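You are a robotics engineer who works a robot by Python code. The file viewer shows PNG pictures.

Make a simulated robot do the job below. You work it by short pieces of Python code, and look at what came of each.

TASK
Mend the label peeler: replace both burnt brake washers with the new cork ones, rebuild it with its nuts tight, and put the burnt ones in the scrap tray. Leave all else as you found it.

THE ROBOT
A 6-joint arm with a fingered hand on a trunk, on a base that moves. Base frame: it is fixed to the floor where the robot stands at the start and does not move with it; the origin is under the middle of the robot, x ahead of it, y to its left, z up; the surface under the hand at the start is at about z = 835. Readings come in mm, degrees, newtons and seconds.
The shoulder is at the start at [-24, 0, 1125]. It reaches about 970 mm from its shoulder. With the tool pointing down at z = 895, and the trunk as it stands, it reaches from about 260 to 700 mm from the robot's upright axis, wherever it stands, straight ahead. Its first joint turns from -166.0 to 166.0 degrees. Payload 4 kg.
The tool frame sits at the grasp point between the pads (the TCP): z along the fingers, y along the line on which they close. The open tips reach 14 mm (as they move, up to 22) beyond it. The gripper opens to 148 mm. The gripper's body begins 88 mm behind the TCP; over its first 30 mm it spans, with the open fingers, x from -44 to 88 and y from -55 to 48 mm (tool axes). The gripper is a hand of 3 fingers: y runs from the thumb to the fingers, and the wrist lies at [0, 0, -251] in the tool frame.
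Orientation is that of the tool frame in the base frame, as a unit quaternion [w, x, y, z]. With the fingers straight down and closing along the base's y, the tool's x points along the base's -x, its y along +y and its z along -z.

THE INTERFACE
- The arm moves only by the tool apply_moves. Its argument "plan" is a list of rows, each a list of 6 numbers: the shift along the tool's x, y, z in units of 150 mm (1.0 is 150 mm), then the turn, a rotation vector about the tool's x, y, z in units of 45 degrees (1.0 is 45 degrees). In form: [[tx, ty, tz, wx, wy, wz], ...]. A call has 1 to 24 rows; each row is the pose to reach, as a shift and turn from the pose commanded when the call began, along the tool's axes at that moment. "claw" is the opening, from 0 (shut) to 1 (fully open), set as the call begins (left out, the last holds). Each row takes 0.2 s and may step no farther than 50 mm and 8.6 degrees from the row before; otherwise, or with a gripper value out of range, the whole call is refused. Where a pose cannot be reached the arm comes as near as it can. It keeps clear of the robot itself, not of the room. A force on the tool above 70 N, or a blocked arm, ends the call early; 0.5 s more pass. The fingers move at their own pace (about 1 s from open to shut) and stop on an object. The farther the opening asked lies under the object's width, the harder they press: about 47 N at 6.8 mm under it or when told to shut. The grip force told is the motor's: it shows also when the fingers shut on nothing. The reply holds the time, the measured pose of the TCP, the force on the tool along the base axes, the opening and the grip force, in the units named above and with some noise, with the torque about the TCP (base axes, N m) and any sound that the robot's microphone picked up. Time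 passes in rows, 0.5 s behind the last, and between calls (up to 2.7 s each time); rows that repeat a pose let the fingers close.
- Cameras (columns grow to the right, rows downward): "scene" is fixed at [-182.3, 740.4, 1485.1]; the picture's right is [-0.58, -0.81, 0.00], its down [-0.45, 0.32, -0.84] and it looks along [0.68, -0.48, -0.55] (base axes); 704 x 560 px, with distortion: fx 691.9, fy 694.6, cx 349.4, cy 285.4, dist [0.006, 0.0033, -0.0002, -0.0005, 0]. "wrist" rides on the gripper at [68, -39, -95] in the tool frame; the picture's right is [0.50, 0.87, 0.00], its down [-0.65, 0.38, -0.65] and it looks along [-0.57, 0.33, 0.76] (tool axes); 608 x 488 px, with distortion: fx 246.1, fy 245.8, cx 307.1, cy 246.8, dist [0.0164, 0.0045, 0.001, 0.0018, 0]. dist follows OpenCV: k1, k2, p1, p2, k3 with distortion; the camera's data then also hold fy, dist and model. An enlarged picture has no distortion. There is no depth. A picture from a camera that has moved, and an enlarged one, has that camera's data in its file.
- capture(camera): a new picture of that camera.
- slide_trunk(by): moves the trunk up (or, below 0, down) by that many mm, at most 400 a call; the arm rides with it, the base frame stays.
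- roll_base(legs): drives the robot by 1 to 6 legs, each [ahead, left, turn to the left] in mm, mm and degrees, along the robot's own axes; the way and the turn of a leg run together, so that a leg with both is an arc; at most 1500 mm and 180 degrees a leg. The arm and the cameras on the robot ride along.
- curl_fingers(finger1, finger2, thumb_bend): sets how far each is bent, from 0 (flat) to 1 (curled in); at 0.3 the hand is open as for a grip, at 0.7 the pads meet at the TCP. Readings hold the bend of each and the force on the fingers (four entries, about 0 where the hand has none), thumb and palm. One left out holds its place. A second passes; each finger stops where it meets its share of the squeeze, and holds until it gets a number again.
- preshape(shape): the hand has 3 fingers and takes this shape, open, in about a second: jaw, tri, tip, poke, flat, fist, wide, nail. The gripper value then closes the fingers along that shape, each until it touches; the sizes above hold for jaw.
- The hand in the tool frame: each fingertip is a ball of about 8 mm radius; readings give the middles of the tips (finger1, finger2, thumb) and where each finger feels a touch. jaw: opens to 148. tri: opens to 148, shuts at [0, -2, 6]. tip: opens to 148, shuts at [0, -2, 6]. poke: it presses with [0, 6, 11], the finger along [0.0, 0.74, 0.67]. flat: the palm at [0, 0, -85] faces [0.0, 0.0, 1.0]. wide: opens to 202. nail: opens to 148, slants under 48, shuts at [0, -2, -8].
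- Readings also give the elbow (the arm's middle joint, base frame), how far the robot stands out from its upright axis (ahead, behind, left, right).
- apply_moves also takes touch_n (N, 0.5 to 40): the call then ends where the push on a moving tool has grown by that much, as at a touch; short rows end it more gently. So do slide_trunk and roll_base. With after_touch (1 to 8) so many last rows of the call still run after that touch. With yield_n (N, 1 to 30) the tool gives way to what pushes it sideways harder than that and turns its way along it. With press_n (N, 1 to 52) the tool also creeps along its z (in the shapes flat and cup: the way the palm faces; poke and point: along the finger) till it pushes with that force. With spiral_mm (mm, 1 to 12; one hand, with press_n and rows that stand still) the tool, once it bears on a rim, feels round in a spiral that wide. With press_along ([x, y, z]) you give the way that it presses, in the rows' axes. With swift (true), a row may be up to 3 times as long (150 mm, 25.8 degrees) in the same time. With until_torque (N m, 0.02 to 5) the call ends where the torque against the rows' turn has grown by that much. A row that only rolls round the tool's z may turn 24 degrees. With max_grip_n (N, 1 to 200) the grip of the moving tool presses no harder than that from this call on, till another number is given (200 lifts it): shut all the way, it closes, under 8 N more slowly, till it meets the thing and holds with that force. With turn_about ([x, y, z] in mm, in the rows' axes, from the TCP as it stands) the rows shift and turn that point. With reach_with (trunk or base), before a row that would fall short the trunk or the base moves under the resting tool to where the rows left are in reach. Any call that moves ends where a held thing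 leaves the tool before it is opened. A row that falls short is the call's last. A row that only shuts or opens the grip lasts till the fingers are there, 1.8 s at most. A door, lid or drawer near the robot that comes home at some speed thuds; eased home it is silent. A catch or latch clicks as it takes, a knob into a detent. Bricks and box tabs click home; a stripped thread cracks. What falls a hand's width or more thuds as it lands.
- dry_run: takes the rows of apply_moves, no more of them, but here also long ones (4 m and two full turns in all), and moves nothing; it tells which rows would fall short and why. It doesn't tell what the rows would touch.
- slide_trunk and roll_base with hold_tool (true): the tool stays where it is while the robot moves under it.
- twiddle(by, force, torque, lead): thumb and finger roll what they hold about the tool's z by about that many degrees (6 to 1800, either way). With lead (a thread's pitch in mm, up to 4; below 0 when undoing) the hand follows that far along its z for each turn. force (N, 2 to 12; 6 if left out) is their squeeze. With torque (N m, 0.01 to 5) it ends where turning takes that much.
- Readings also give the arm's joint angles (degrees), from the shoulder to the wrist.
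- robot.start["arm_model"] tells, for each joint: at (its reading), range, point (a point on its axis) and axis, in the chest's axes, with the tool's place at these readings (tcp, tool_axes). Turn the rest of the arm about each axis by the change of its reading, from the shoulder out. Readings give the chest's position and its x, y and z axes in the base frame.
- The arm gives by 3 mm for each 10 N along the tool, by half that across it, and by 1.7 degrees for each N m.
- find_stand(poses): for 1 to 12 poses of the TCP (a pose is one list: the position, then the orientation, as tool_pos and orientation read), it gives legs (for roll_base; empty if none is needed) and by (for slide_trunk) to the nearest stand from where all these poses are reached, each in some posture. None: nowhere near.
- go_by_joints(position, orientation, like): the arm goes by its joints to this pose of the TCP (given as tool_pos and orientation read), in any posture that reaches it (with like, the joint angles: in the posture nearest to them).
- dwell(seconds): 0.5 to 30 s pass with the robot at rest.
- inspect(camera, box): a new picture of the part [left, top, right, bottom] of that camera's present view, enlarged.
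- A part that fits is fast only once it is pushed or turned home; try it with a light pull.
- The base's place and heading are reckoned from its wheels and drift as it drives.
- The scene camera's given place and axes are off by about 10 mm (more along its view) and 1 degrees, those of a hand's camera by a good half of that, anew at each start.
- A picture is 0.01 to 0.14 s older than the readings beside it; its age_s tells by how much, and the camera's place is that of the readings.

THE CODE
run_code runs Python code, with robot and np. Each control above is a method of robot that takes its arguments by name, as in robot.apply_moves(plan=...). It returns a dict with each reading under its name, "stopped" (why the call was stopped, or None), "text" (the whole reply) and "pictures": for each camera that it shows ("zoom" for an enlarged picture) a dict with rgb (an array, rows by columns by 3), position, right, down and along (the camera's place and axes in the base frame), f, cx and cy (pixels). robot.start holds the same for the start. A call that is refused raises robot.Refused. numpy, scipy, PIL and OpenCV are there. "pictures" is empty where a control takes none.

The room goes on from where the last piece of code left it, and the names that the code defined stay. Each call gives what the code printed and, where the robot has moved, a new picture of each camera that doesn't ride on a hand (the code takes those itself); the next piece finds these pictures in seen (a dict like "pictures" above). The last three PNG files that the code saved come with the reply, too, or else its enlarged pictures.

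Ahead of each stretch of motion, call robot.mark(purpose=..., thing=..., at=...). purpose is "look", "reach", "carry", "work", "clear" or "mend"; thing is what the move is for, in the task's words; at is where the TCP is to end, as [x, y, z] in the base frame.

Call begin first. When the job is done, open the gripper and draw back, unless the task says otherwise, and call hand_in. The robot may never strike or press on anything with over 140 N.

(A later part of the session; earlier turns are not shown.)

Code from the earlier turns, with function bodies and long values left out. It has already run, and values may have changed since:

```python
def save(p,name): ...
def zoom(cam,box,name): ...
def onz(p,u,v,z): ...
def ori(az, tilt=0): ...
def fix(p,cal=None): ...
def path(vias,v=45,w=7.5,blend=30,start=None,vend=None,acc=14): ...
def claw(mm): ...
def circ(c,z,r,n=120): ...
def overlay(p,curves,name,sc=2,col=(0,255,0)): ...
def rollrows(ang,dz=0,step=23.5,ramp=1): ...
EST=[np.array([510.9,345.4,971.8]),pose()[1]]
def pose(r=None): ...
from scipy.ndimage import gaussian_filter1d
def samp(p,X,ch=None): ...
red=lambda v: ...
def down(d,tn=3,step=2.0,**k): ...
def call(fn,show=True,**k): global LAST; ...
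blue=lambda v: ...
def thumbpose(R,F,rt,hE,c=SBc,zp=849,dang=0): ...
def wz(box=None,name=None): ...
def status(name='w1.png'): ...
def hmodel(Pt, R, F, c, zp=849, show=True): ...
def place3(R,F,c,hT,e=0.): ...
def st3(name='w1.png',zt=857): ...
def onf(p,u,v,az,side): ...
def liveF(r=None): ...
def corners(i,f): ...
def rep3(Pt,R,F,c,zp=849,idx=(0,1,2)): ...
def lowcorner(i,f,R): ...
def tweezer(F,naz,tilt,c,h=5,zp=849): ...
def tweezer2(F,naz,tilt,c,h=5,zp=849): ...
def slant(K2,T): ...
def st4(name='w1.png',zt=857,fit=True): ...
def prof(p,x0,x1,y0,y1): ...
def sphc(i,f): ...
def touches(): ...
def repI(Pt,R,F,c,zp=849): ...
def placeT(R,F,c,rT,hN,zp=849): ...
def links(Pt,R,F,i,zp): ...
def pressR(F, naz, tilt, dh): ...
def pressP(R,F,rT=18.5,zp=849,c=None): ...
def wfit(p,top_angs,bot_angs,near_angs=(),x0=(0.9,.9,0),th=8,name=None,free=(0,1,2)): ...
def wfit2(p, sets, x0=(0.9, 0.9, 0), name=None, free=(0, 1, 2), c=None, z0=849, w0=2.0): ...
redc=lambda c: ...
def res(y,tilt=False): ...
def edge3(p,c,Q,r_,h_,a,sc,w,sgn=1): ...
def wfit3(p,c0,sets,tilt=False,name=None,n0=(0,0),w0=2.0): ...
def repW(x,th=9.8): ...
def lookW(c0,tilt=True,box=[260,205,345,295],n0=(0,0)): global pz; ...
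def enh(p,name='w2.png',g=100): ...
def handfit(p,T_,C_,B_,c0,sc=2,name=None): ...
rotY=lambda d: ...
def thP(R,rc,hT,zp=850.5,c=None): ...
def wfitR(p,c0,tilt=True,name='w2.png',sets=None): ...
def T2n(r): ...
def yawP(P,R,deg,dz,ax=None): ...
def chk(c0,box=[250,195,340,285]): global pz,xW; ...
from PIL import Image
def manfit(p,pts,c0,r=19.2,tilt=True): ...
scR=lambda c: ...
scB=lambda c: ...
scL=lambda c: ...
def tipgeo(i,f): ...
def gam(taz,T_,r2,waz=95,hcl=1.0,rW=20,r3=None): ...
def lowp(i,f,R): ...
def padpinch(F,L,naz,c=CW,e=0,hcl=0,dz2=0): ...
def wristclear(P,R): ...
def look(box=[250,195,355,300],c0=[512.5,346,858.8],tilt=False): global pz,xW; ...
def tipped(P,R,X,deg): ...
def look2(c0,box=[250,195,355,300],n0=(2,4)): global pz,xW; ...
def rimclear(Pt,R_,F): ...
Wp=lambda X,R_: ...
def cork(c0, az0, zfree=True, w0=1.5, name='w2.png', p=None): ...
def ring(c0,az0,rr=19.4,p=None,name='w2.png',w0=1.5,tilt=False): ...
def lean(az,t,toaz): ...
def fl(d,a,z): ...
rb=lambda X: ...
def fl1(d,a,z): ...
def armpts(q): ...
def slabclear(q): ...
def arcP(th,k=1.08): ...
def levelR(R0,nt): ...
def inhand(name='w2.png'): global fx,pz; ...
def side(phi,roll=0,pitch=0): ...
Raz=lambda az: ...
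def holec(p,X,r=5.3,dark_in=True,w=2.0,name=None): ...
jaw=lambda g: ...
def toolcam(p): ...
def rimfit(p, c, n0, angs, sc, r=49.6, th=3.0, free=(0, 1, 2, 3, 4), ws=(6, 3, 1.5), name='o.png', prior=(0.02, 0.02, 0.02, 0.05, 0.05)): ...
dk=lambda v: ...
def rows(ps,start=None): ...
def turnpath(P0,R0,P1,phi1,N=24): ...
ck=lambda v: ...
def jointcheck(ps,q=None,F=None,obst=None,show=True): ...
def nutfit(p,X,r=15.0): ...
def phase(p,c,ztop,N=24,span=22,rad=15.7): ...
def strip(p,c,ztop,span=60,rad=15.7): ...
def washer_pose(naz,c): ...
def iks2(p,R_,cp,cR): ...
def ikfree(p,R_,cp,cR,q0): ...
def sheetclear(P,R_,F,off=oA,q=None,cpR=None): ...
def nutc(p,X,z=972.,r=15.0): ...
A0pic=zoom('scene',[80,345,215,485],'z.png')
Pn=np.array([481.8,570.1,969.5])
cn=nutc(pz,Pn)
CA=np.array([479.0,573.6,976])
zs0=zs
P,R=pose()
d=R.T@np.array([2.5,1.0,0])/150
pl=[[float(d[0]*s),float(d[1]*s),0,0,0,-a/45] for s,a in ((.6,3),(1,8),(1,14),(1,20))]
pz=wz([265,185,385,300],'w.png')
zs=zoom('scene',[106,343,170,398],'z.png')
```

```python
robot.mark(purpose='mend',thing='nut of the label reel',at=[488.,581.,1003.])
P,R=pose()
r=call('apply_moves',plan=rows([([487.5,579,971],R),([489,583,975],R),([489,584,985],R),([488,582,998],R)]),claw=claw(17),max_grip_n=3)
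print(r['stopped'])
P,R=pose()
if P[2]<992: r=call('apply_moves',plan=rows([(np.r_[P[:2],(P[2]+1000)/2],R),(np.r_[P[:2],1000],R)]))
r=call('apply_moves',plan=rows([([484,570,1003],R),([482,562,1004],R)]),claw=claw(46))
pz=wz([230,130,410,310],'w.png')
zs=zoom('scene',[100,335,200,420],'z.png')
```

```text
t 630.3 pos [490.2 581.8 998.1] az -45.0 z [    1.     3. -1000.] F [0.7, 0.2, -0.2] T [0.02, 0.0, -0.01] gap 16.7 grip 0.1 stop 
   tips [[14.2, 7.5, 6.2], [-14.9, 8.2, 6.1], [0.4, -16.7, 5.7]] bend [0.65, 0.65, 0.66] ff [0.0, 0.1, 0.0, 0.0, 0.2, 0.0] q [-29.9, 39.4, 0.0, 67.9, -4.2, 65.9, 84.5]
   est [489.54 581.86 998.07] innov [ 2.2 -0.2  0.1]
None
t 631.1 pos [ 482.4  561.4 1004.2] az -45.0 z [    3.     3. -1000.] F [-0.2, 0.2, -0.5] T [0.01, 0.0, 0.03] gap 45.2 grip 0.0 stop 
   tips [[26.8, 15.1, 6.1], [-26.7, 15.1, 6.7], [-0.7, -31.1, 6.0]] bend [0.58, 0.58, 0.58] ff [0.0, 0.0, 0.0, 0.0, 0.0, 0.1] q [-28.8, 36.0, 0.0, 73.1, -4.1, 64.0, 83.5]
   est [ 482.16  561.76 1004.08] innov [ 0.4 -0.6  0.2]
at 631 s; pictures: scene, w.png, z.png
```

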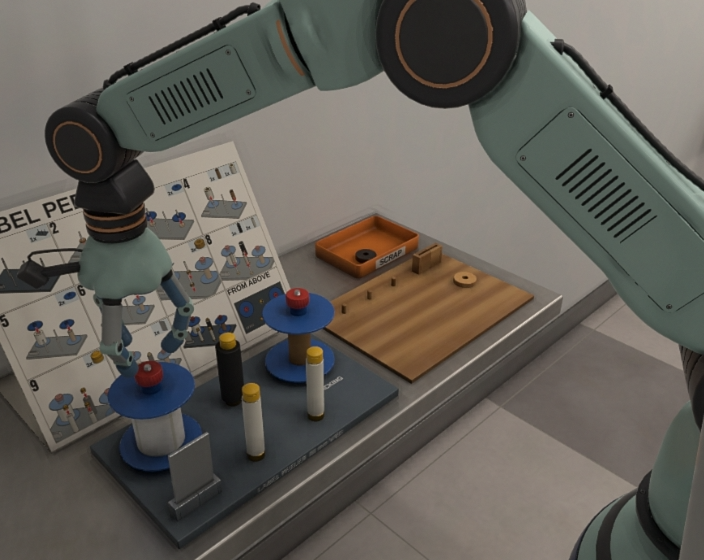

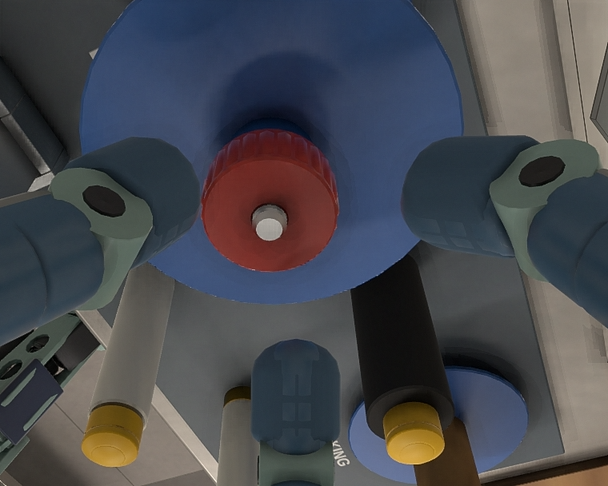

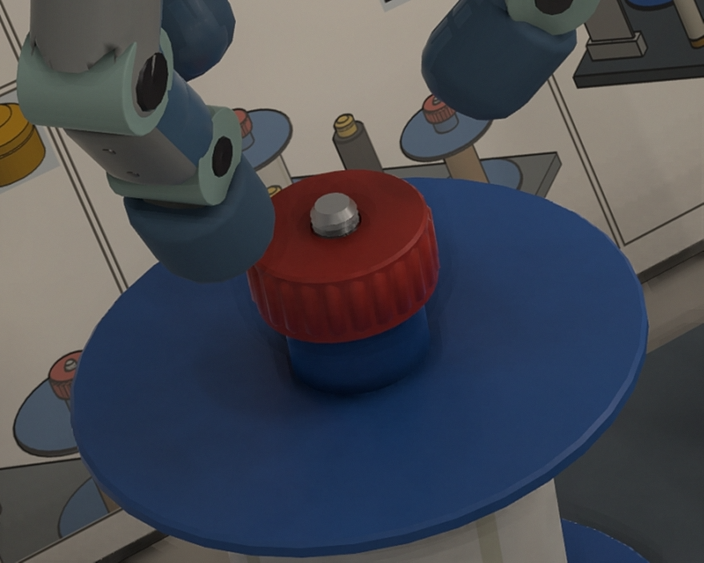

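```python
def reelc(box,c0,z,n0,angs):
    zs=robot.inspect(camera='scene',box=box)['pictures']['zoom']
    x_,ns,m,k=rimfit(zs,np.r_[c0,z],n0,angs,blue,free=(0,1),ws=(6,3,1.5),name='o2.png',prior=(.002,.002,.002,.002,.002));return x_[:2],m,zs
xb,m,_=reelc([250,270,350,360],[509,332],942.11,(-.13,.52),np.r_[np.arange(-130,-60,4),np.arange(0,200,4)]);print('B',xb,m)
xa,m,zA=reelc([100,345,205,435],[477,560],940.85,(-.35,.55),np.r_[np.arange(-130,-30,4),np.arange(70,200,4)]);print('A',xa,m)
print('heading',np.degrees(np.arctan2(*(xa-xb)[::-1])),'was',np.degrees(np.arctan2(572.2-345.3,476.1-511.2)))
def nutlow(p,c):
    f=fix(p);a0=np.degrees(np.arctan2(*(f['position'][:2]-c)[[1,0]]));out=[]
    for a in np.radians(a0+np.arange(-10,41,2.)):
        zz=np.arange(955.5,960.5,.02);X=np.c_[np.full(len(zz),c[0]+15.3*np.cos(a)),np.full(len(zz),c[1]+15.3*np.sin(a)),zz]
        s=gaussian_filter1d(red(samp(p,X)),6,order=1,mode='nearest');out.append(zz[np.argmax(s)])
    return round(float(np.mean(out)),3)
c_old=np.array([476.1,572.2]);xo=rimfit(A0pic,np.r_[c_old,940.85],(-.35,.55),np.r_[np.arange(-130,-30,4),np.arange(70,200,4)],blue,free=(0,1),ws=(3,1.5),name=None,prior=(.002,)*5)[0][:2]
print(xo,'nut lower edge before',nutlow(A0pic,xo),'now',nutlow(zA,xa))
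def wph(p,c):
    f=fix(p);return (np.degrees(np.arctan2(*(f['position'][:2]-c)[[1,0]]))+phase(p,c,968.5)[1][1])%15
print('phase',wph(A0pic,xo),wph(zA,xa))
Image.fromarray(np.vstack([strip(A0pic,xo,972),strip(zA,xa,972)])).save('a.png')
```

```text
B [504.95 335.48] 0.14
A [471.97 562.32] 0.07
heading 98.27270752705412 was 98.79359410336484
[476.41 572.53] nut lower edge before 957.588 now 957.863
phase 14.26524306272509 6.223143271205686
at 631 s; pictures: o2.png, a.png
```

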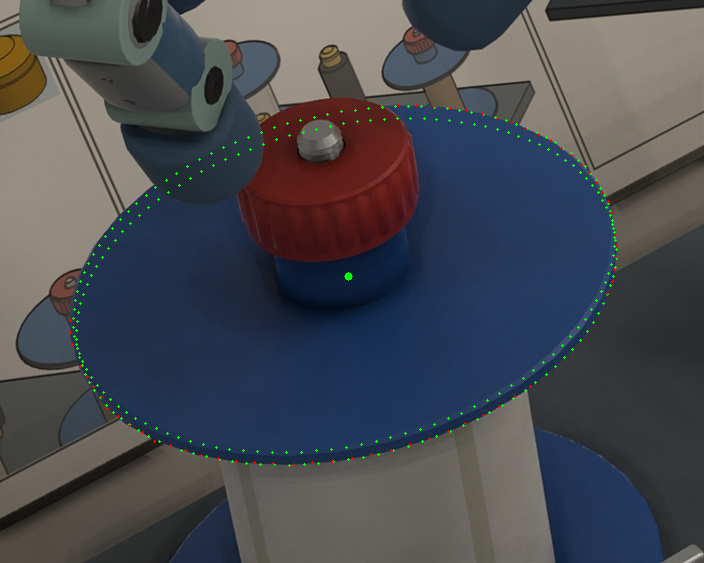

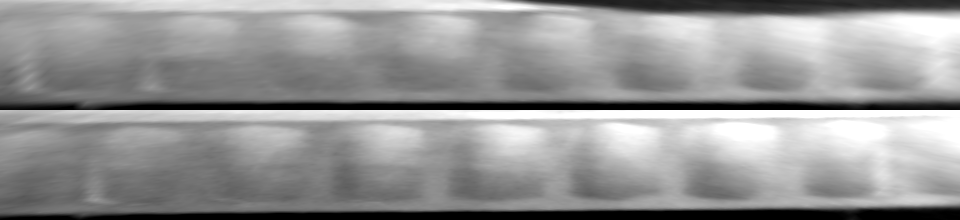

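```python
f=fix(pz);cn=onz(f,269,228,976.3)[:2];cn=nutc(pz,cn);print(cn);SA=cn.copy()
robot.mark(purpose='reach',thing='nut of the label reel',at=[float(SA[0]),float(SA[1]),971.])
Ru=ori(-125)
P,R=pose()
ps=path([(np.r_[SA,996],ori(-75),5),(np.r_[SA,971],Ru)],v=8,w=8.2,acc=6);print(len(ps))
r=call('apply_moves',plan=rows(ps),claw=claw(43),show=False)
pz=wz([265,185,385,300],'a.png');cn=nutc(pz,SA);print(cn,EST[0])
P,R=pose();d=R.T@np.r_[(cn-P[:2])*.7,0]/150
r=call('apply_moves',plan=[[float(d[0]),float(d[1]),0,0,0,0]]*4,claw=claw(25),max_grip_n=7)
pz=wz([265,185,385,300],'w.png')
```

```text
[475.7  560.23]
11
[474.99 559.35] [475.5  560.5  970.96]
t 635.5 pos [474.  560.4 975.2] az -124.7 z [    3.     1. -1000.] F [-2.9, -0.3, 7.2] T [-0.01, -0.15, 0.1] gap 28.8 grip 7.3 stop 
   tips [[16.7, 9.0, 4.1], [-14.0, 9.3, 3.4], [0.0, -19.2, 5.2]] bend [0.65, 0.66, 0.63] ff [2.1, 1.2, 0.0, 0.0, 4.4, 0.0] q [-29.0, 36.8, 0.0, 77.0, -4.4, 59.4, 163.9]
   >> mean force: [-4.39, 0.96, 10.54]
   >> touch: [[13.9, 7.1, 4.2], [-11.0, 6.8, 3.5], [-0.7, -16.0, 4.6]]
   est [475.14 559.69 970.96] innov [-1.14  0.71  4.24]
at 636 s; pictures: scene, a.png, w.png
```

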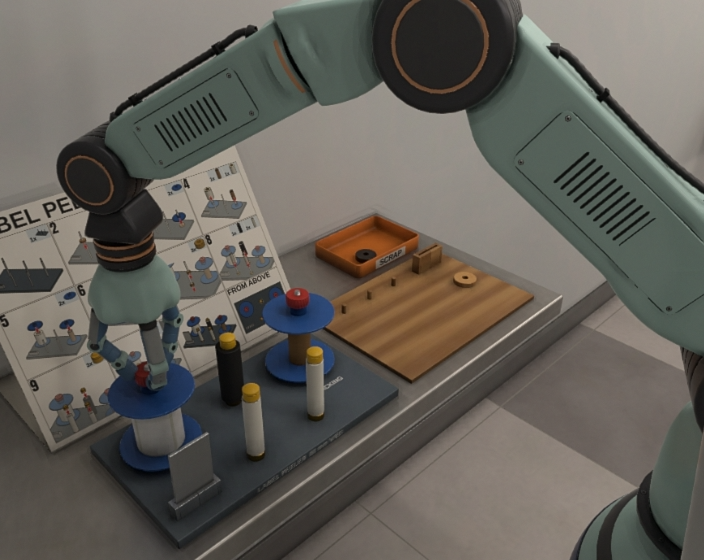

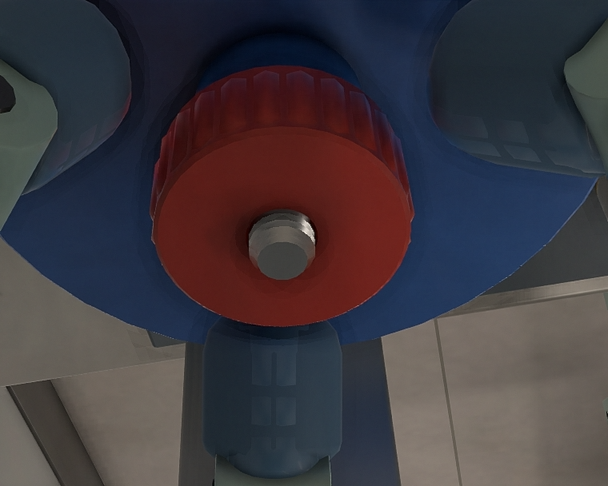

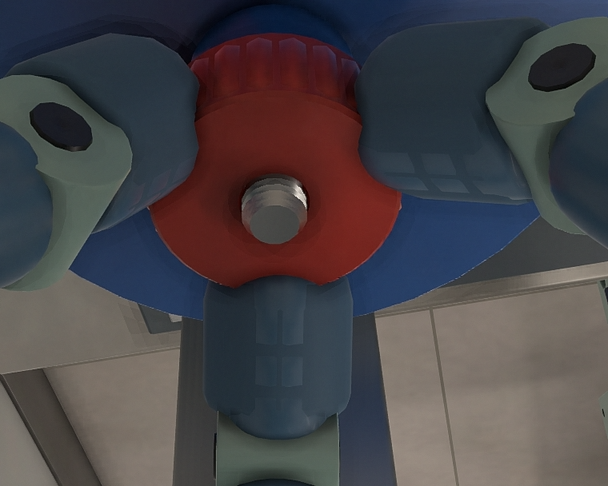

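```python
robot.mark(purpose='work',thing='nut of the label reel',at=[float(SA[0]),float(SA[1]),972.])
CA=np.r_[xa,976];box=[118,345,182,400]
zs0=robot.inspect(camera='scene',box=box)['pictures']['zoom'];pz0=pz
pl=[[0,0,0,0,0,-a/45] for a in (4,11,19,27,35,41,45)]
r=call('apply_moves',plan=pl,until_torque=.5)
pz=wz([265,185,385,300],'w.png')
zs=zoom('scene',box,'z.png')
Image.fromarray(np.vstack([strip(zs0,CA,972),strip(zs,CA,972)])).save('a.png');print(nutlow(zs0,xa),nutlow(zs,xa))
```

```text
t 637.4 pos [474.8 558.4 981.5] az -80.2 z [   12.    -3. -1000.] F [2.1, -1.4, 23.8] T [-0.03, -0.09, -0.16] gap 27.2 grip 7.2 stop 
   tips [[13.9, 7.3, 2.6], [-14.7, 8.1, 2.7], [0.2, -13.7, 3.3]] bend [0.67, 0.67, 0.64] ff [0.0, 0.1, 0.0, 0.0, 0.0, 0.0] q [-29.0, 36.4, 0.0, 76.7, -4.9, 59.8, 119.5]
   est [475.14 559.69 970.96] innov [-0.34 -1.29 10.54]
958.193 957.876
at 637 s; pictures: scene, w.png, z.png, a.png
```

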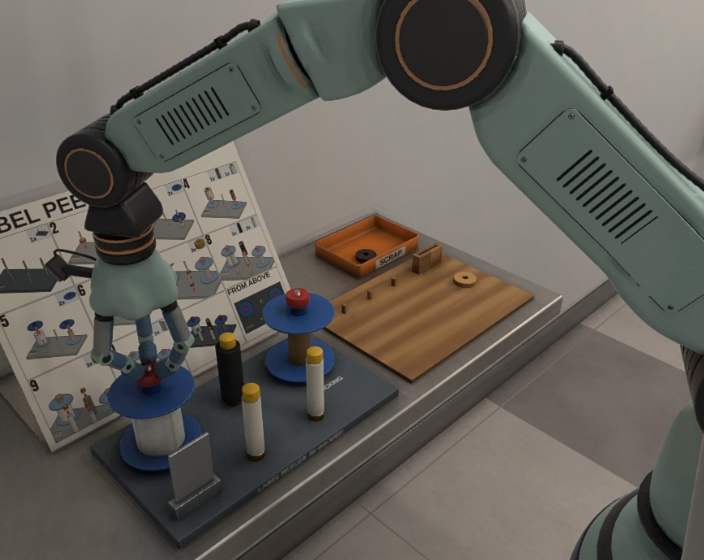

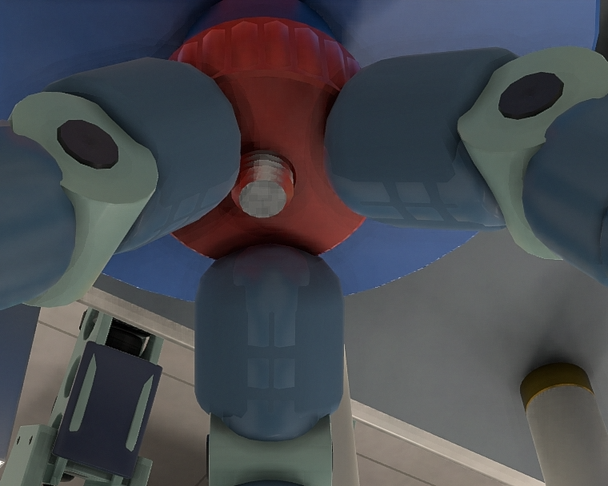

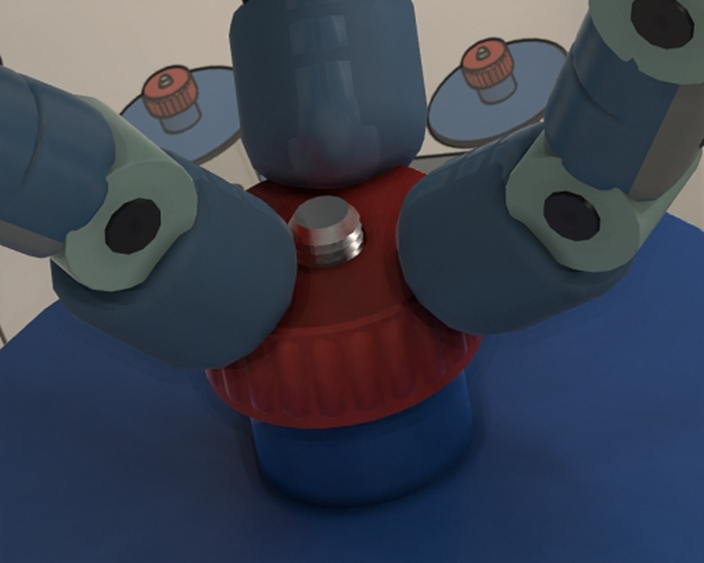

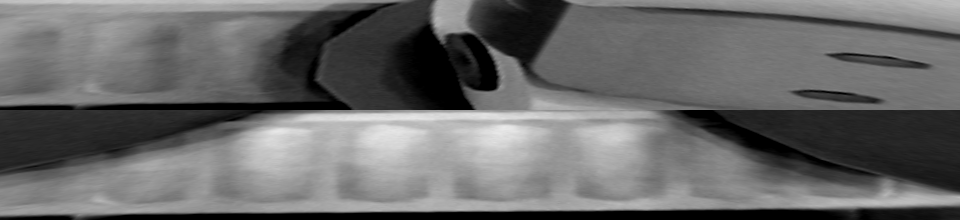

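```python
def ratchet(az0,ang,gap=19.5,z=968.,grip=25,first=False):
    global pz,cn,zs
    P,R=pose();a=np.degrees(np.arctan2(R[1,1],R[0,1]));n=max(2,int(np.ceil(abs(a-az0)/8.4)))
    Pn=np.r_[SA,z]
    pre=[(P+[0,0,6],R)]*2 if first else [(P,R)]
    r=call('apply_moves',plan=rows(pre+[(pre[-1][0]+(Pn-pre[-1][0])*k/n,ori(a+(az0-a)*k/n)) for k in range(1,n+1)]),claw=claw(39),show=False)
    pz=wz([265,185,385,300],None);cn=nutc(pz,SA);ph=wph(pz,cn)
    P,R=pose();d=R.T@np.r_[(cn-P[:2])*.7,0]/150
    print('open: nut',cn,'est',P,'phase',round(ph,1))
    pl=[[float(d[0]),float(d[1]),0,0,0,-t/45] for t in [0,0]+list(np.array([.2,.47,.75,1])*ang)]
    r=call('apply_moves',plan=pl,claw=claw(gap),max_grip_n=grip,until_torque=.8)
    pz=wz([265,185,385,300],'w.png');zs=zoom('scene',box,'z.png');return r
SA=np.array([475.0,559.6])
zs0=zs
r=ratchet(-110,30,first=True)
Image.fromarray(np.vstack([strip(zs0,CA,972),strip(zs,CA,972)])).save('a.png');print(nutlow(zs0,xa),nutlow(zs,xa))
```

```text
open: nut [476.06 559.73] est [474.76 559.76 967.8 ] phase 1.9
t 641.0 pos [478.2 560.3 969.3] az -80.6 z [    4.     0. -1000.] F [7.2, 1.8, 1.3] T [0.05, 0.07, -0.07] gap 22.9 grip 24.3 stop 
   tips [[7.7, 13.4, 2.8], [-19.1, 1.4, 3.8], [0.1, -16.1, 5.5]] bend [0.69, 0.66, 0.64] ff [21.2, 21.3, 0.1, 0.1, 23.7, 0.0] q [-28.8, 37.4, 0.0, 76.8, -4.5, 58.8, 119.6]
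   >> touch: [[6.2, 11.9, 3.7], [-17.5, 1.7, 4.0], [0.2, -14.8, 5.3]]
   est [475.67 559.74 967.8 ] innov [2.53 0.56 1.5 ]
957.876 957.393
at 641 s; pictures: scene, w.png, z.png, a.png
```

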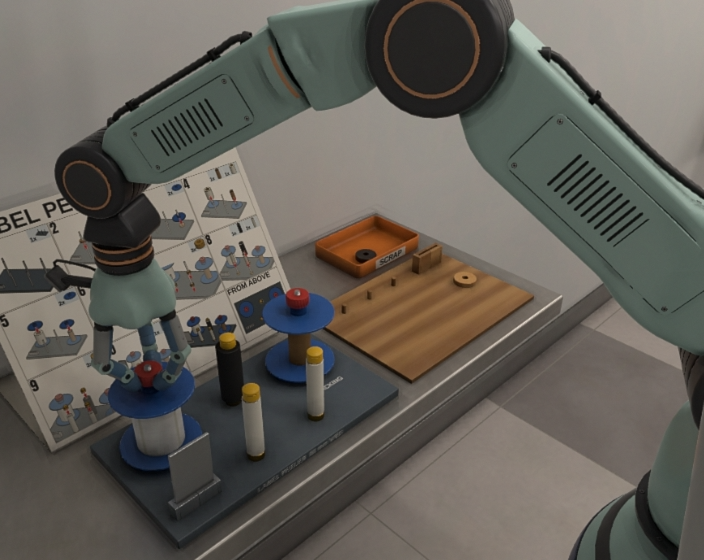

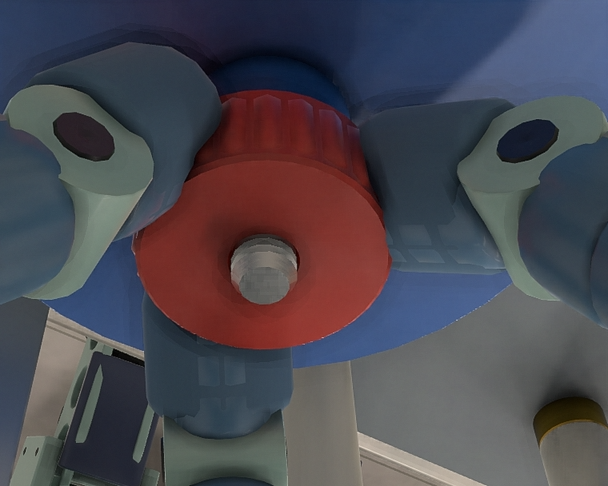

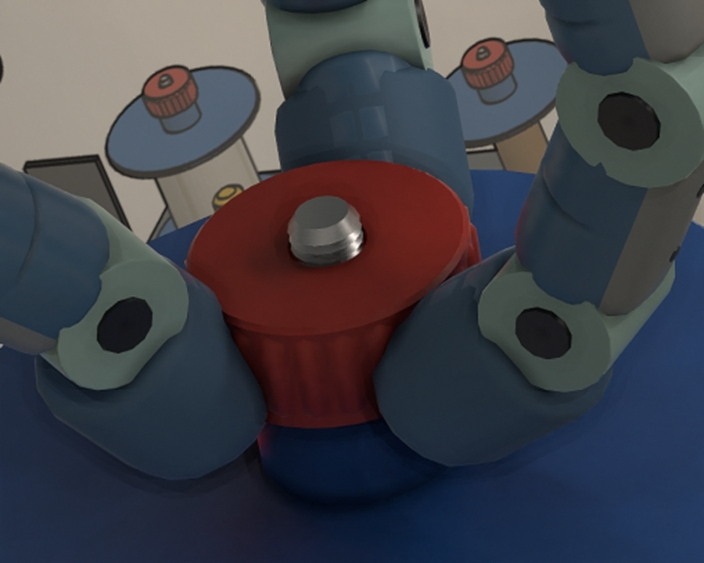

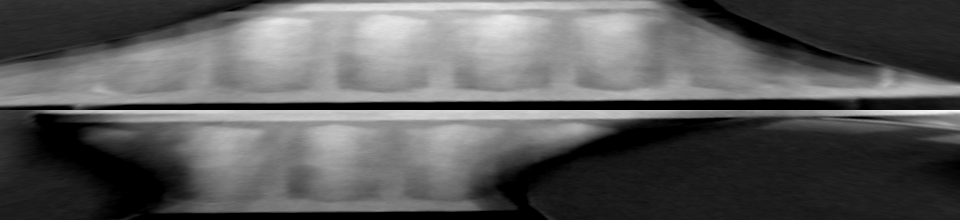

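```python
zs0=zs
pl=[[0,0,0,0,0,-a/45] for a in (0,0,4,11,19,27,35)]
r=call('apply_moves',plan=pl,claw=claw(21),max_grip_n=11,until_torque=.5)
pz=wz([265,185,385,300],'w.png');zs=zoom('scene',box,'z.png')
Image.fromarray(np.vstack([strip(zs0,CA,972),strip(zs,CA,972)])).save('a.png')
```

```text
t 643.5 pos [474.8 558.9 971.4] az -45.2 z [   -2.    -1. -1000.] F [0.7, 2.1, 0.9] T [-0.07, 0.03, 0.0] gap 22.9 grip 11.1 stop 
   tips [[15.0, 10.3, 5.1], [-14.7, 7.6, 3.7], [-0.4, -18.4, 5.0]] bend [0.65, 0.66, 0.64] ff [8.9, 7.9, 0.1, 0.0, 9.1, 0.0] q [-28.9, 37.3, 0.0, 76.8, -4.3, 59.3, 83.9]
   >> touch: [[13.0, 8.7, 4.4], [-13.0, 6.7, 4.0], [-0.1, -14.9, 5.4]]
   est [475.67 559.74 967.8 ] innov [-0.87 -0.84  3.6 ]
at 643 s; pictures: scene, w.png, z.png, a.png
```

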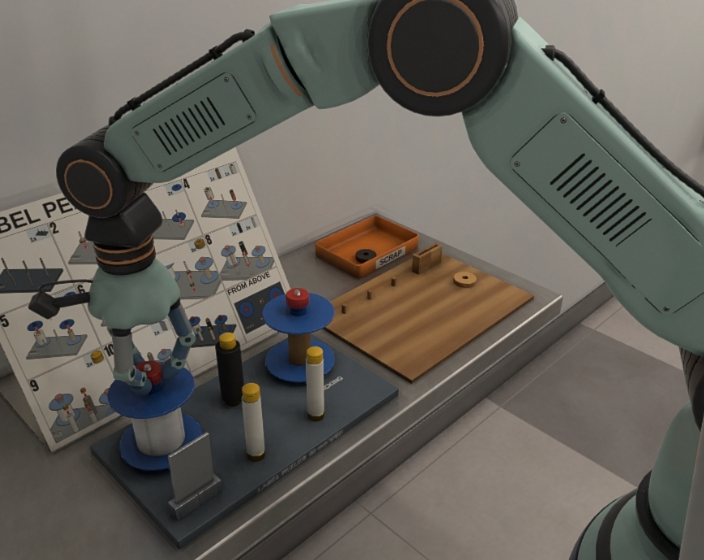

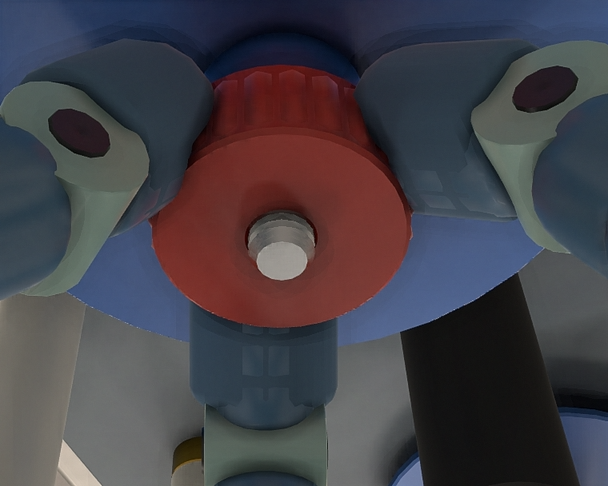

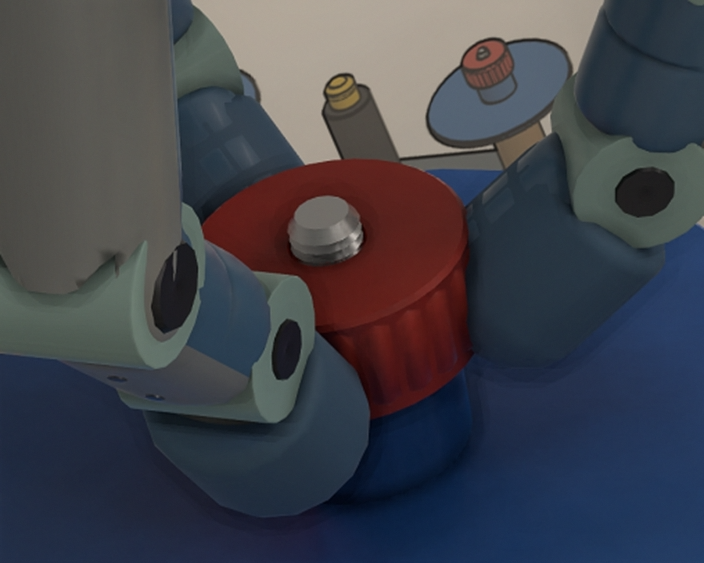

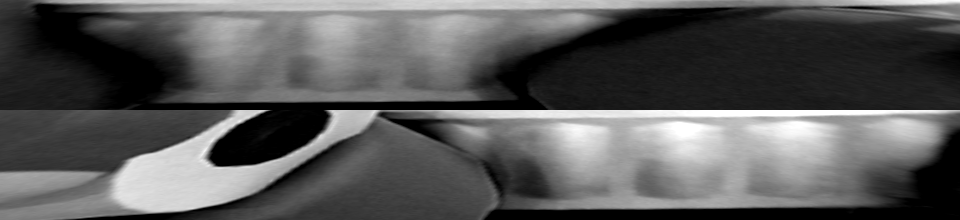

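```python
def nuttop2(c,z0,box_):
    p=robot.inspect(camera='scene',box=box_)['pictures']['zoom'];f=fix(p);a0=np.degrees(np.arctan2(*(f['position'][:2]-c[:2])[[1,0]]));out=[]
    for a in np.radians(a0+180+np.arange(-40,41,4.)):
        zz=np.arange(z0-3,z0+3,.02);X=np.c_[np.full(len(zz),c[0]+15.2*np.cos(a)),np.full(len(zz),c[1]+15.2*np.sin(a)),zz]
        s=gaussian_filter1d(red(samp(p,X)),6,order=1,mode='nearest');out.append(zz[np.argmin(s)])
    return round(float(np.median(out)),2),p
print(nuttop2(xa,972,box)[0])
EST[0]=np.array([475.3,559.4,969.5])
pl=rollrows(-248,dz=-1.4)
r=call('apply_moves',plan=pl,claw=claw(21),max_grip_n=8,until_torque=.4)
z,pp=nuttop2(xa,973,box);print(z);save(pp,'z.png');pz=wz([265,185,385,300],'w.png')
```

```text
971.96
t 646.3 pos [475.4 560.3 970.3] az -156.7 z [    0.    -0. -1000.] F [0.3, 0.5, 3.7] T [0.01, -0.02, -0.02] gap 22.5 grip 7.9 stop 
   tips [[14.4, 10.0, 4.8], [-15.6, 7.1, 5.4], [-0.4, -18.4, 5.0]] bend [0.65, 0.65, 0.64] ff [7.0, 6.6, 0.0, 0.0, 7.8, 0.1] q [-28.9, 37.4, 0.0, 76.7, -4.4, 59.3, -164.2]
   >> touch: [[11.3, 9.4, 5.0], [-13.9, 6.8, 5.0], [-0.6, -15.4, 5.4]]
   est [475.3 559.4 970.9] innov [ 0.1  0.9 -0.6]
972.76
at 646 s; pictures: scene, z.png, w.png
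```

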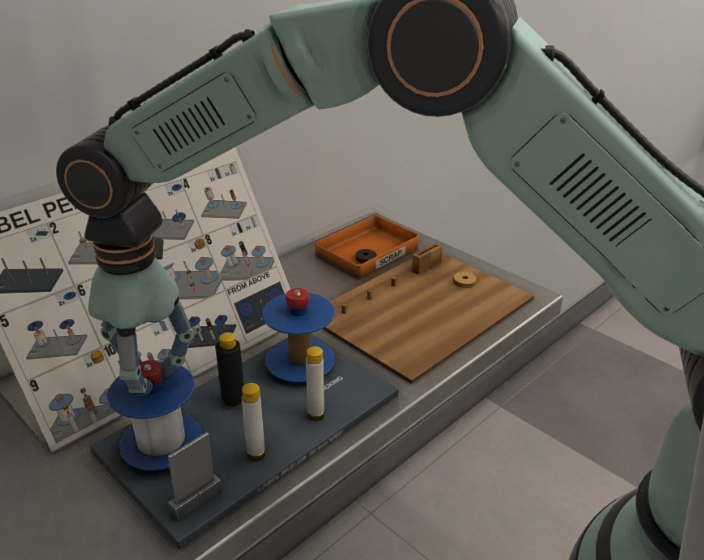

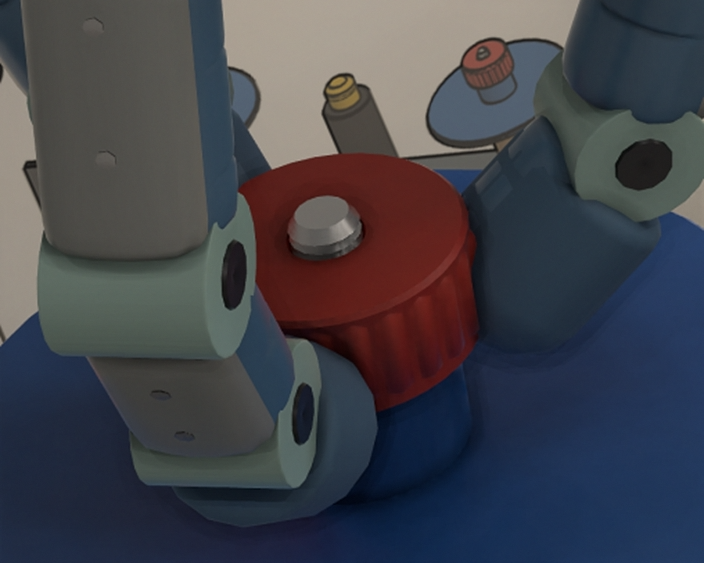

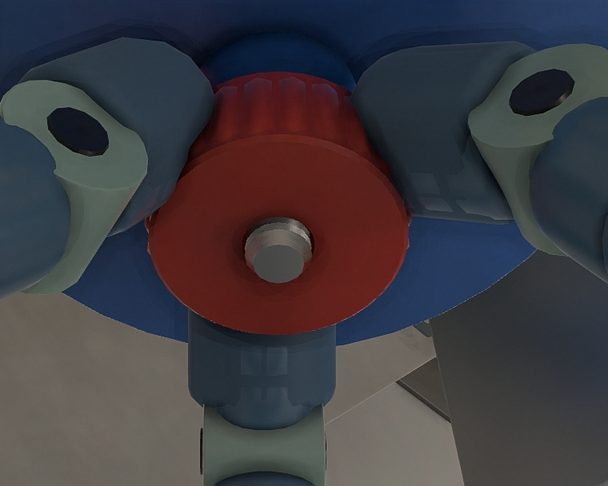

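```python
def stroke2(sign,ang,dz,back_dz,c,grip=8,op=42,gap=21,**k):
    P,R=pose();d=R.T@np.r_[np.array(c[:2])-P[:2],0]/150
    r1=call('apply_moves',show=False,plan=[[0]*6]+rollrows(-sign*ang,dz=back_dz),claw=claw(op))
    p,R=pose();d=R.T@np.r_[np.array(c[:2])-p[:2],0]/150
    if np.linalg.norm(d)*150<.6: d*=0
    pl=[[float(d[0]),float(d[1])]+w[2:] for w in [[0]*6]+rollrows(sign*ang,dz=dz)]
    r=call('apply_moves',show=False,plan=pl,claw=claw(gap),max_grip_n=grip,**k)
    print('t',r1['clock'],r['clock'],'pos',r['tool_pos'],'est',EST[0],'F',r['contact_force'],'T',r['torque'],'gap',r['finger_gap'],'tips',r['fingertips'],'ff',r['finger forces'],'j',r['joint angles'][-1],r['stopped'],[l for l in r['text'].split('\n') if 'sound' in l])
    return r
r=stroke2(-1,330,-1.4,-1.5,(475.3,559.7),until_torque=.3)
z,pp=nuttop2(xa,974,box);print(z);save(pp,'z.png');pz=wz([265,185,385,300],'w.png')
```

```text
t 650.9 655.6 pos [475.8, 559.5, 973.0] est [475.46 559.53 972.64] F [-0.4, 0.9, -1.5] T [0.0, -0.02, -0.03] gap 26.2 tips [[17.7, 10.9, 5.8], [-17.1, 12.0, 5.0], [-0.1, -20.2, 5.8]] ff [5.4, 7.0, 0.0, 0.0, 5.8, 0.0] j -163.9 None []
973.94
at 656 s; pictures: scene, z.png, w.png
```

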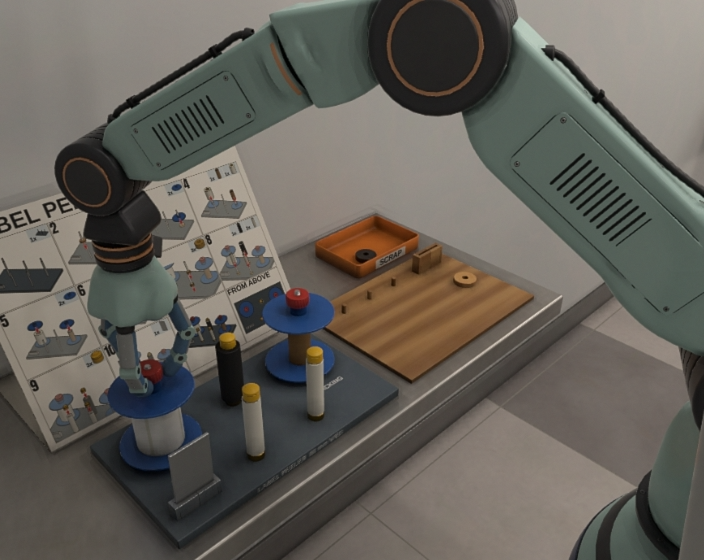

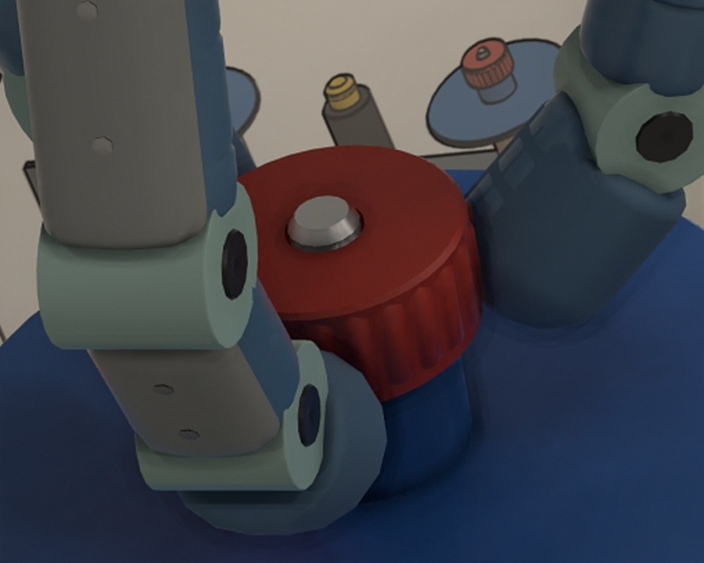

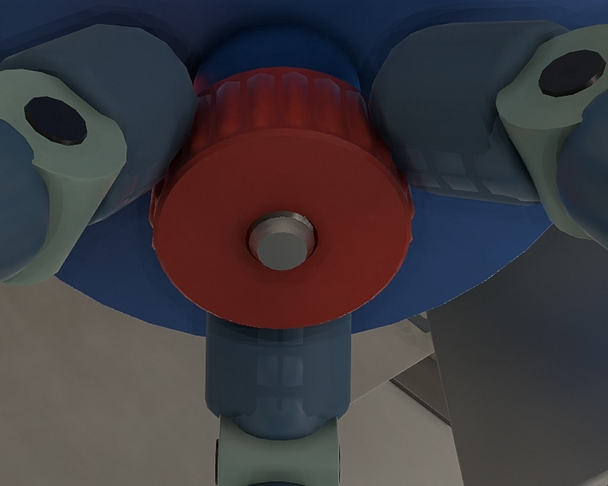

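```python
for i,(dz,bz) in enumerate(((-1.15,-1.0),(-1.15,0),(-3.2,-.3))):
    r=stroke2(-1,330,dz,bz,(475.4,559.6),until_torque=.3)
    z,pp=nuttop2(xa,975.1+1.3*i,box);print(z)
    if r['stopped']: break
save(pp,'z.png');pz=wz([265,185,385,300],'w.png')
```

```text
t 660.0 663.7 pos [476.7, 559.1, 974.3] est [475.4 559.6 974.9] F [-2.3, -2.4, -0.2] T [0.01, 0.02, -0.02] gap 28.0 tips [[18.4, 10.1, 5.0], [-19.2, 10.8, 5.7], [-0.2, -19.6, 5.1]] ff [5.5, 6.2, 0.0, 0.1, 5.2, 0.0] j -164.3 None []
974.9
t 668.1 671.8 pos [475.7, 559.3, 976.2] est [475.4  559.6  975.35] F [-2.7, 2.6, -1.2] T [0.05, 0.05, -0.03] gap 29.8 tips [[17.5, 10.9, 5.5], [-17.4, 11.0, 4.7], [0.3, -21.4, 4.6]] ff [6.0, 7.4, 0.1, 0.1, 5.3, 0.0] j -164.2 None []
975.88
t 676.3 681.0 pos [475.4, 560.3, 978.1] est [475.38 559.64 978.47] F [-0.8, 0.2, -0.4] T [0.01, 0.01, -0.01] gap 27.8 tips [[17.6, 11.0, 4.6], [-18.3, 10.7, 6.2], [-0.8, -20.2, 4.3]] ff [6.4, 6.6, 0.0, 0.1, 6.2, 0.0] j -164.2 None []
979.14
at 681 s; pictures: scene, z.png, w.png
```

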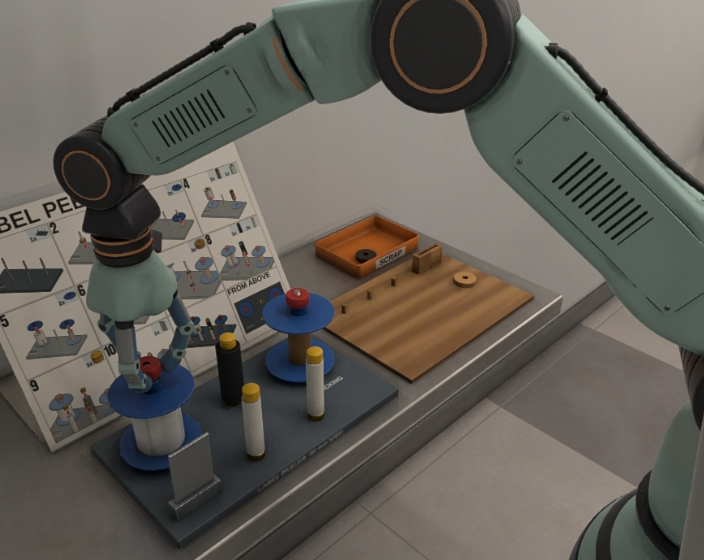

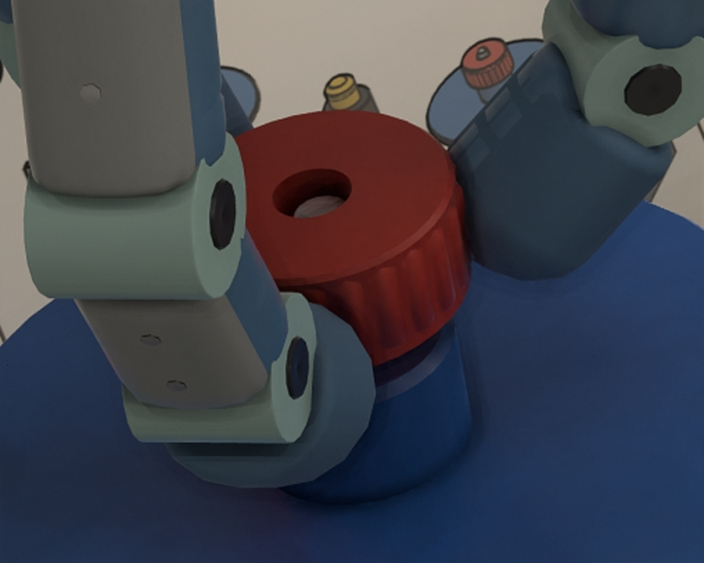

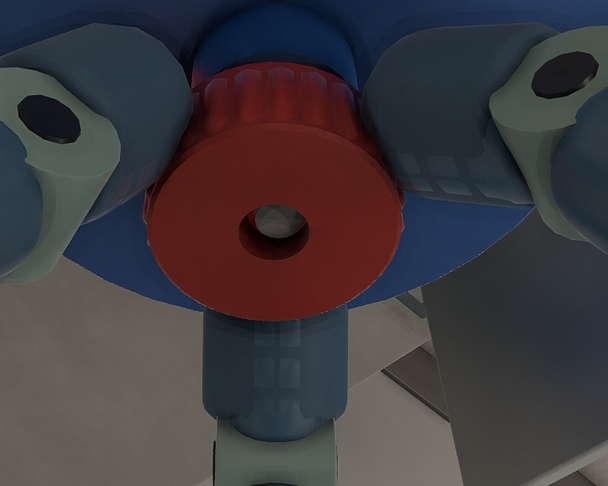

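```python
OFF=np.array([3.6,-2.5]);SA=np.array([475.4,559.6]);SBa=xb+OFF
def scn(x,y): return np.array([x,y])+OFF
dP=xa-np.array([476.4,572.5])
OBP=[(np.array(c)+dP+OFF,zt,r) for c,zt,r in [((407,379),956,12),((392,477),956,12),((498,454),956,15),((374,549),947,4),((371.3,565),947,4),((368.7,580),947,4),((366,596),947,4)]]+[(SBa,944,50),(SBa,977,16)]
NP=scn(532,205)
P,R=pose();Rn=ori(140)
robot.mark(purpose='carry',thing='nut of the label reel',at=[float(NP[0]),float(NP[1]),857.])
ps=path([(np.r_[P[:2],997],ori(203),0,10),(np.r_[P[:2],1024],ori(201),14),(np.r_[NP+[-4,22],1024],ori(150),55),(np.r_[NP,868],Rn)],v=44,acc=13)
print(len(ps),[np.round(p[0]) for p in ps]);jointcheck(ps,F=jaw(30),obst=OBP)
r=call('apply_moves',plan=rows(ps))
r=down(14,tn=2.5,step=2.5)
zs=zoom('scene',[320,290,420,370],'z.png')
```

```text
16 [array([475., 560., 987.]), array([475., 560., 997.]), array([ 475.,  559., 1014.]), array([ 479.,  537., 1024.]), array([ 486.,  496., 1024.]), array([ 493.,  453., 1024.]), array([ 501.,  409., 1024.]), array([ 508.,  366., 1024.]), array([ 515.,  323., 1024.]), array([ 522.,  279., 1024.]), array([ 529.,  240., 1014.]), array([533., 218., 978.]), array([534., 212., 935.]), array([535., 207., 900.]), array([535., 204., 877.]), array([536., 202., 868.])]
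16 max joint step 5.2 err 0.0 clear 22.8 end [   8.   38.    0.   94.    2.   40. -141.] min|q6| 40
t 684.5 pos [535.4 203.2 869.2] az 140.1 z [   -5.    -4. -1000.] F [0.6, 0.7, -0.9] T [0.02, 0.02, 0.02] gap 27.2 grip 8.0 stop 
   tips [[16.5, 11.1, 6.0], [-18.4, 12.2, 5.9], [-0.2, -20.0, 5.5]] bend [0.64, 0.63, 0.63] ff [7.1, 6.8, 0.1, 0.0, 6.2, 0.1] q [8.2, 38.2, 0.0, 93.5, 1.5, 40.8, -141.3]
   >> touch: [[11.6, 7.5, 4.8], [-13.2, 9.0, 5.8], [0.9, -14.9, 5.5]]
   est [535.46 202.99 868.84] innov [-0.2  0.7  1.2]
t 686.3 pos [535.1 202.2 858.3] az 140.1 z [   -5.    -4. -1000.] F [0.1, 0.4, -0.2] T [-0.01, 0.0, 0.03] gap 27.8 grip 7.3 stop stopped in row 6: the force on the tool changed by as much as was asked; the commanded pos
   tips [[16.9, 11.6, 4.8], [-18.4, 10.7, 4.8], [-0.2, -20.0, 5.5]] bend [0.64, 0.63, 0.63] ff [6.6, 7.1, 0.0, 0.1, 6.0, 0.1] q [8.2, 39.4, 0.0, 93.5, 1.5, 39.6, -141.3]
   >> touch: [[11.6, 8.1, 5.1], [-13.2, 9.0, 4.3], [0.2, -14.7, 5.7]]
   est [535.1 202.2 858.3] innov None
at 686 s; pictures: scene, z.png
```

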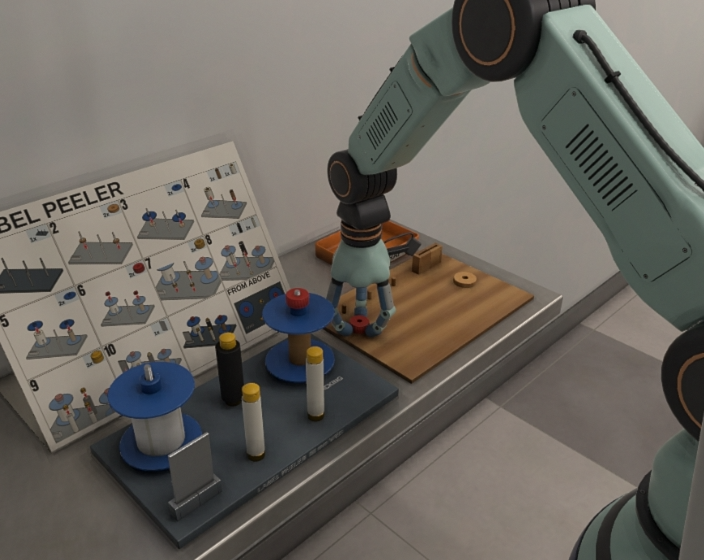

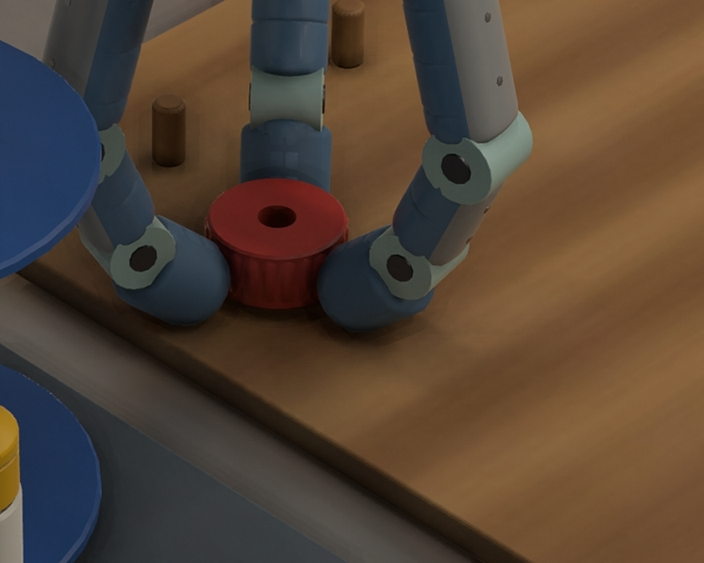

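```python
P,R=pose();NP=P[:2].copy();Rf=ori(70)
robot.mark(purpose='clear',thing='nut of the label reel',at=[float(P[0]),float(P[1]),900.])
ps=[(P,R)]*2+path([(np.r_[P[:2],890],ori(139),0),(np.r_[P[:2]+[-2,12],1022],ori(128),50),(np.r_[SA,1020],Rf,25),(np.r_[SA,990],Rf)],v=46,acc=14)
print(len(ps),[np.round(p[0]) for p in ps]);jointcheck(ps,F=jaw(42),obst=OBP+[(SA,977,5)])
robot.mark(purpose='reach',thing='upper flange of the label reel',at=[float(SA[0]),float(SA[1]),960.5])
r=call('apply_moves',plan=rows(ps),claw=claw(40))
def studc(p,c):
    # centre of the hub's top from its bright outer edge and the stud's tip
    f=fix(p);return f
pz=wz([270,170,380,280],None)
overlay(pz,[circ(SA,976.3,2.9,24),circ(SA,957,12,60),circ(SA,942.5,12,60)],'o.png',sc=1)
```

```text
17 [array([535., 202., 858.]), array([535., 202., 858.]), array([535., 202., 869.]), array([535., 202., 892.]), array([535., 206., 929.]), array([534., 210., 973.]), array([ 531.,  228., 1011.]), array([ 525.,  262., 1022.]), array([ 518.,  305., 1021.]), array([ 511.,  348., 1021.]), array([ 503.,  392., 1021.]), array([ 496.,  435., 1021.]), array([ 489.,  478., 1020.]), array([ 482.,  521., 1020.]), array([ 477.,  552., 1017.]), array([475., 560., 999.]), array([475., 560., 990.])]
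17 max joint step 12.5 err 0.0 clear 16.5 end [-29.  36.   0.  76.  -4.  61. -31.] min|q6| 40
t 690.8 pos [474.9 558.3 992.2] az 70.1 z [    9.     5. -1000.] F [-0.5, -0.2, 0.8] T [-0.04, 0.0, 0.01] gap 41.3 grip 0.1 stop 
   tips [[24.4, 14.3, 5.6], [-23.6, 13.2, 5.8], [0.2, -28.4, 5.8]] bend [0.59, 0.59, 0.59] ff [0.0, 0.0, 0.0, 0.0, 0.1, 0.0] q [-29.0, 35.4, 0.0, 76.8, -4.4, 60.6, -31.1]
   est [475.05 558.69 991.54] innov [-0.5 -1.3  2.2]
at 691 s; pictures: scene, o.png
```

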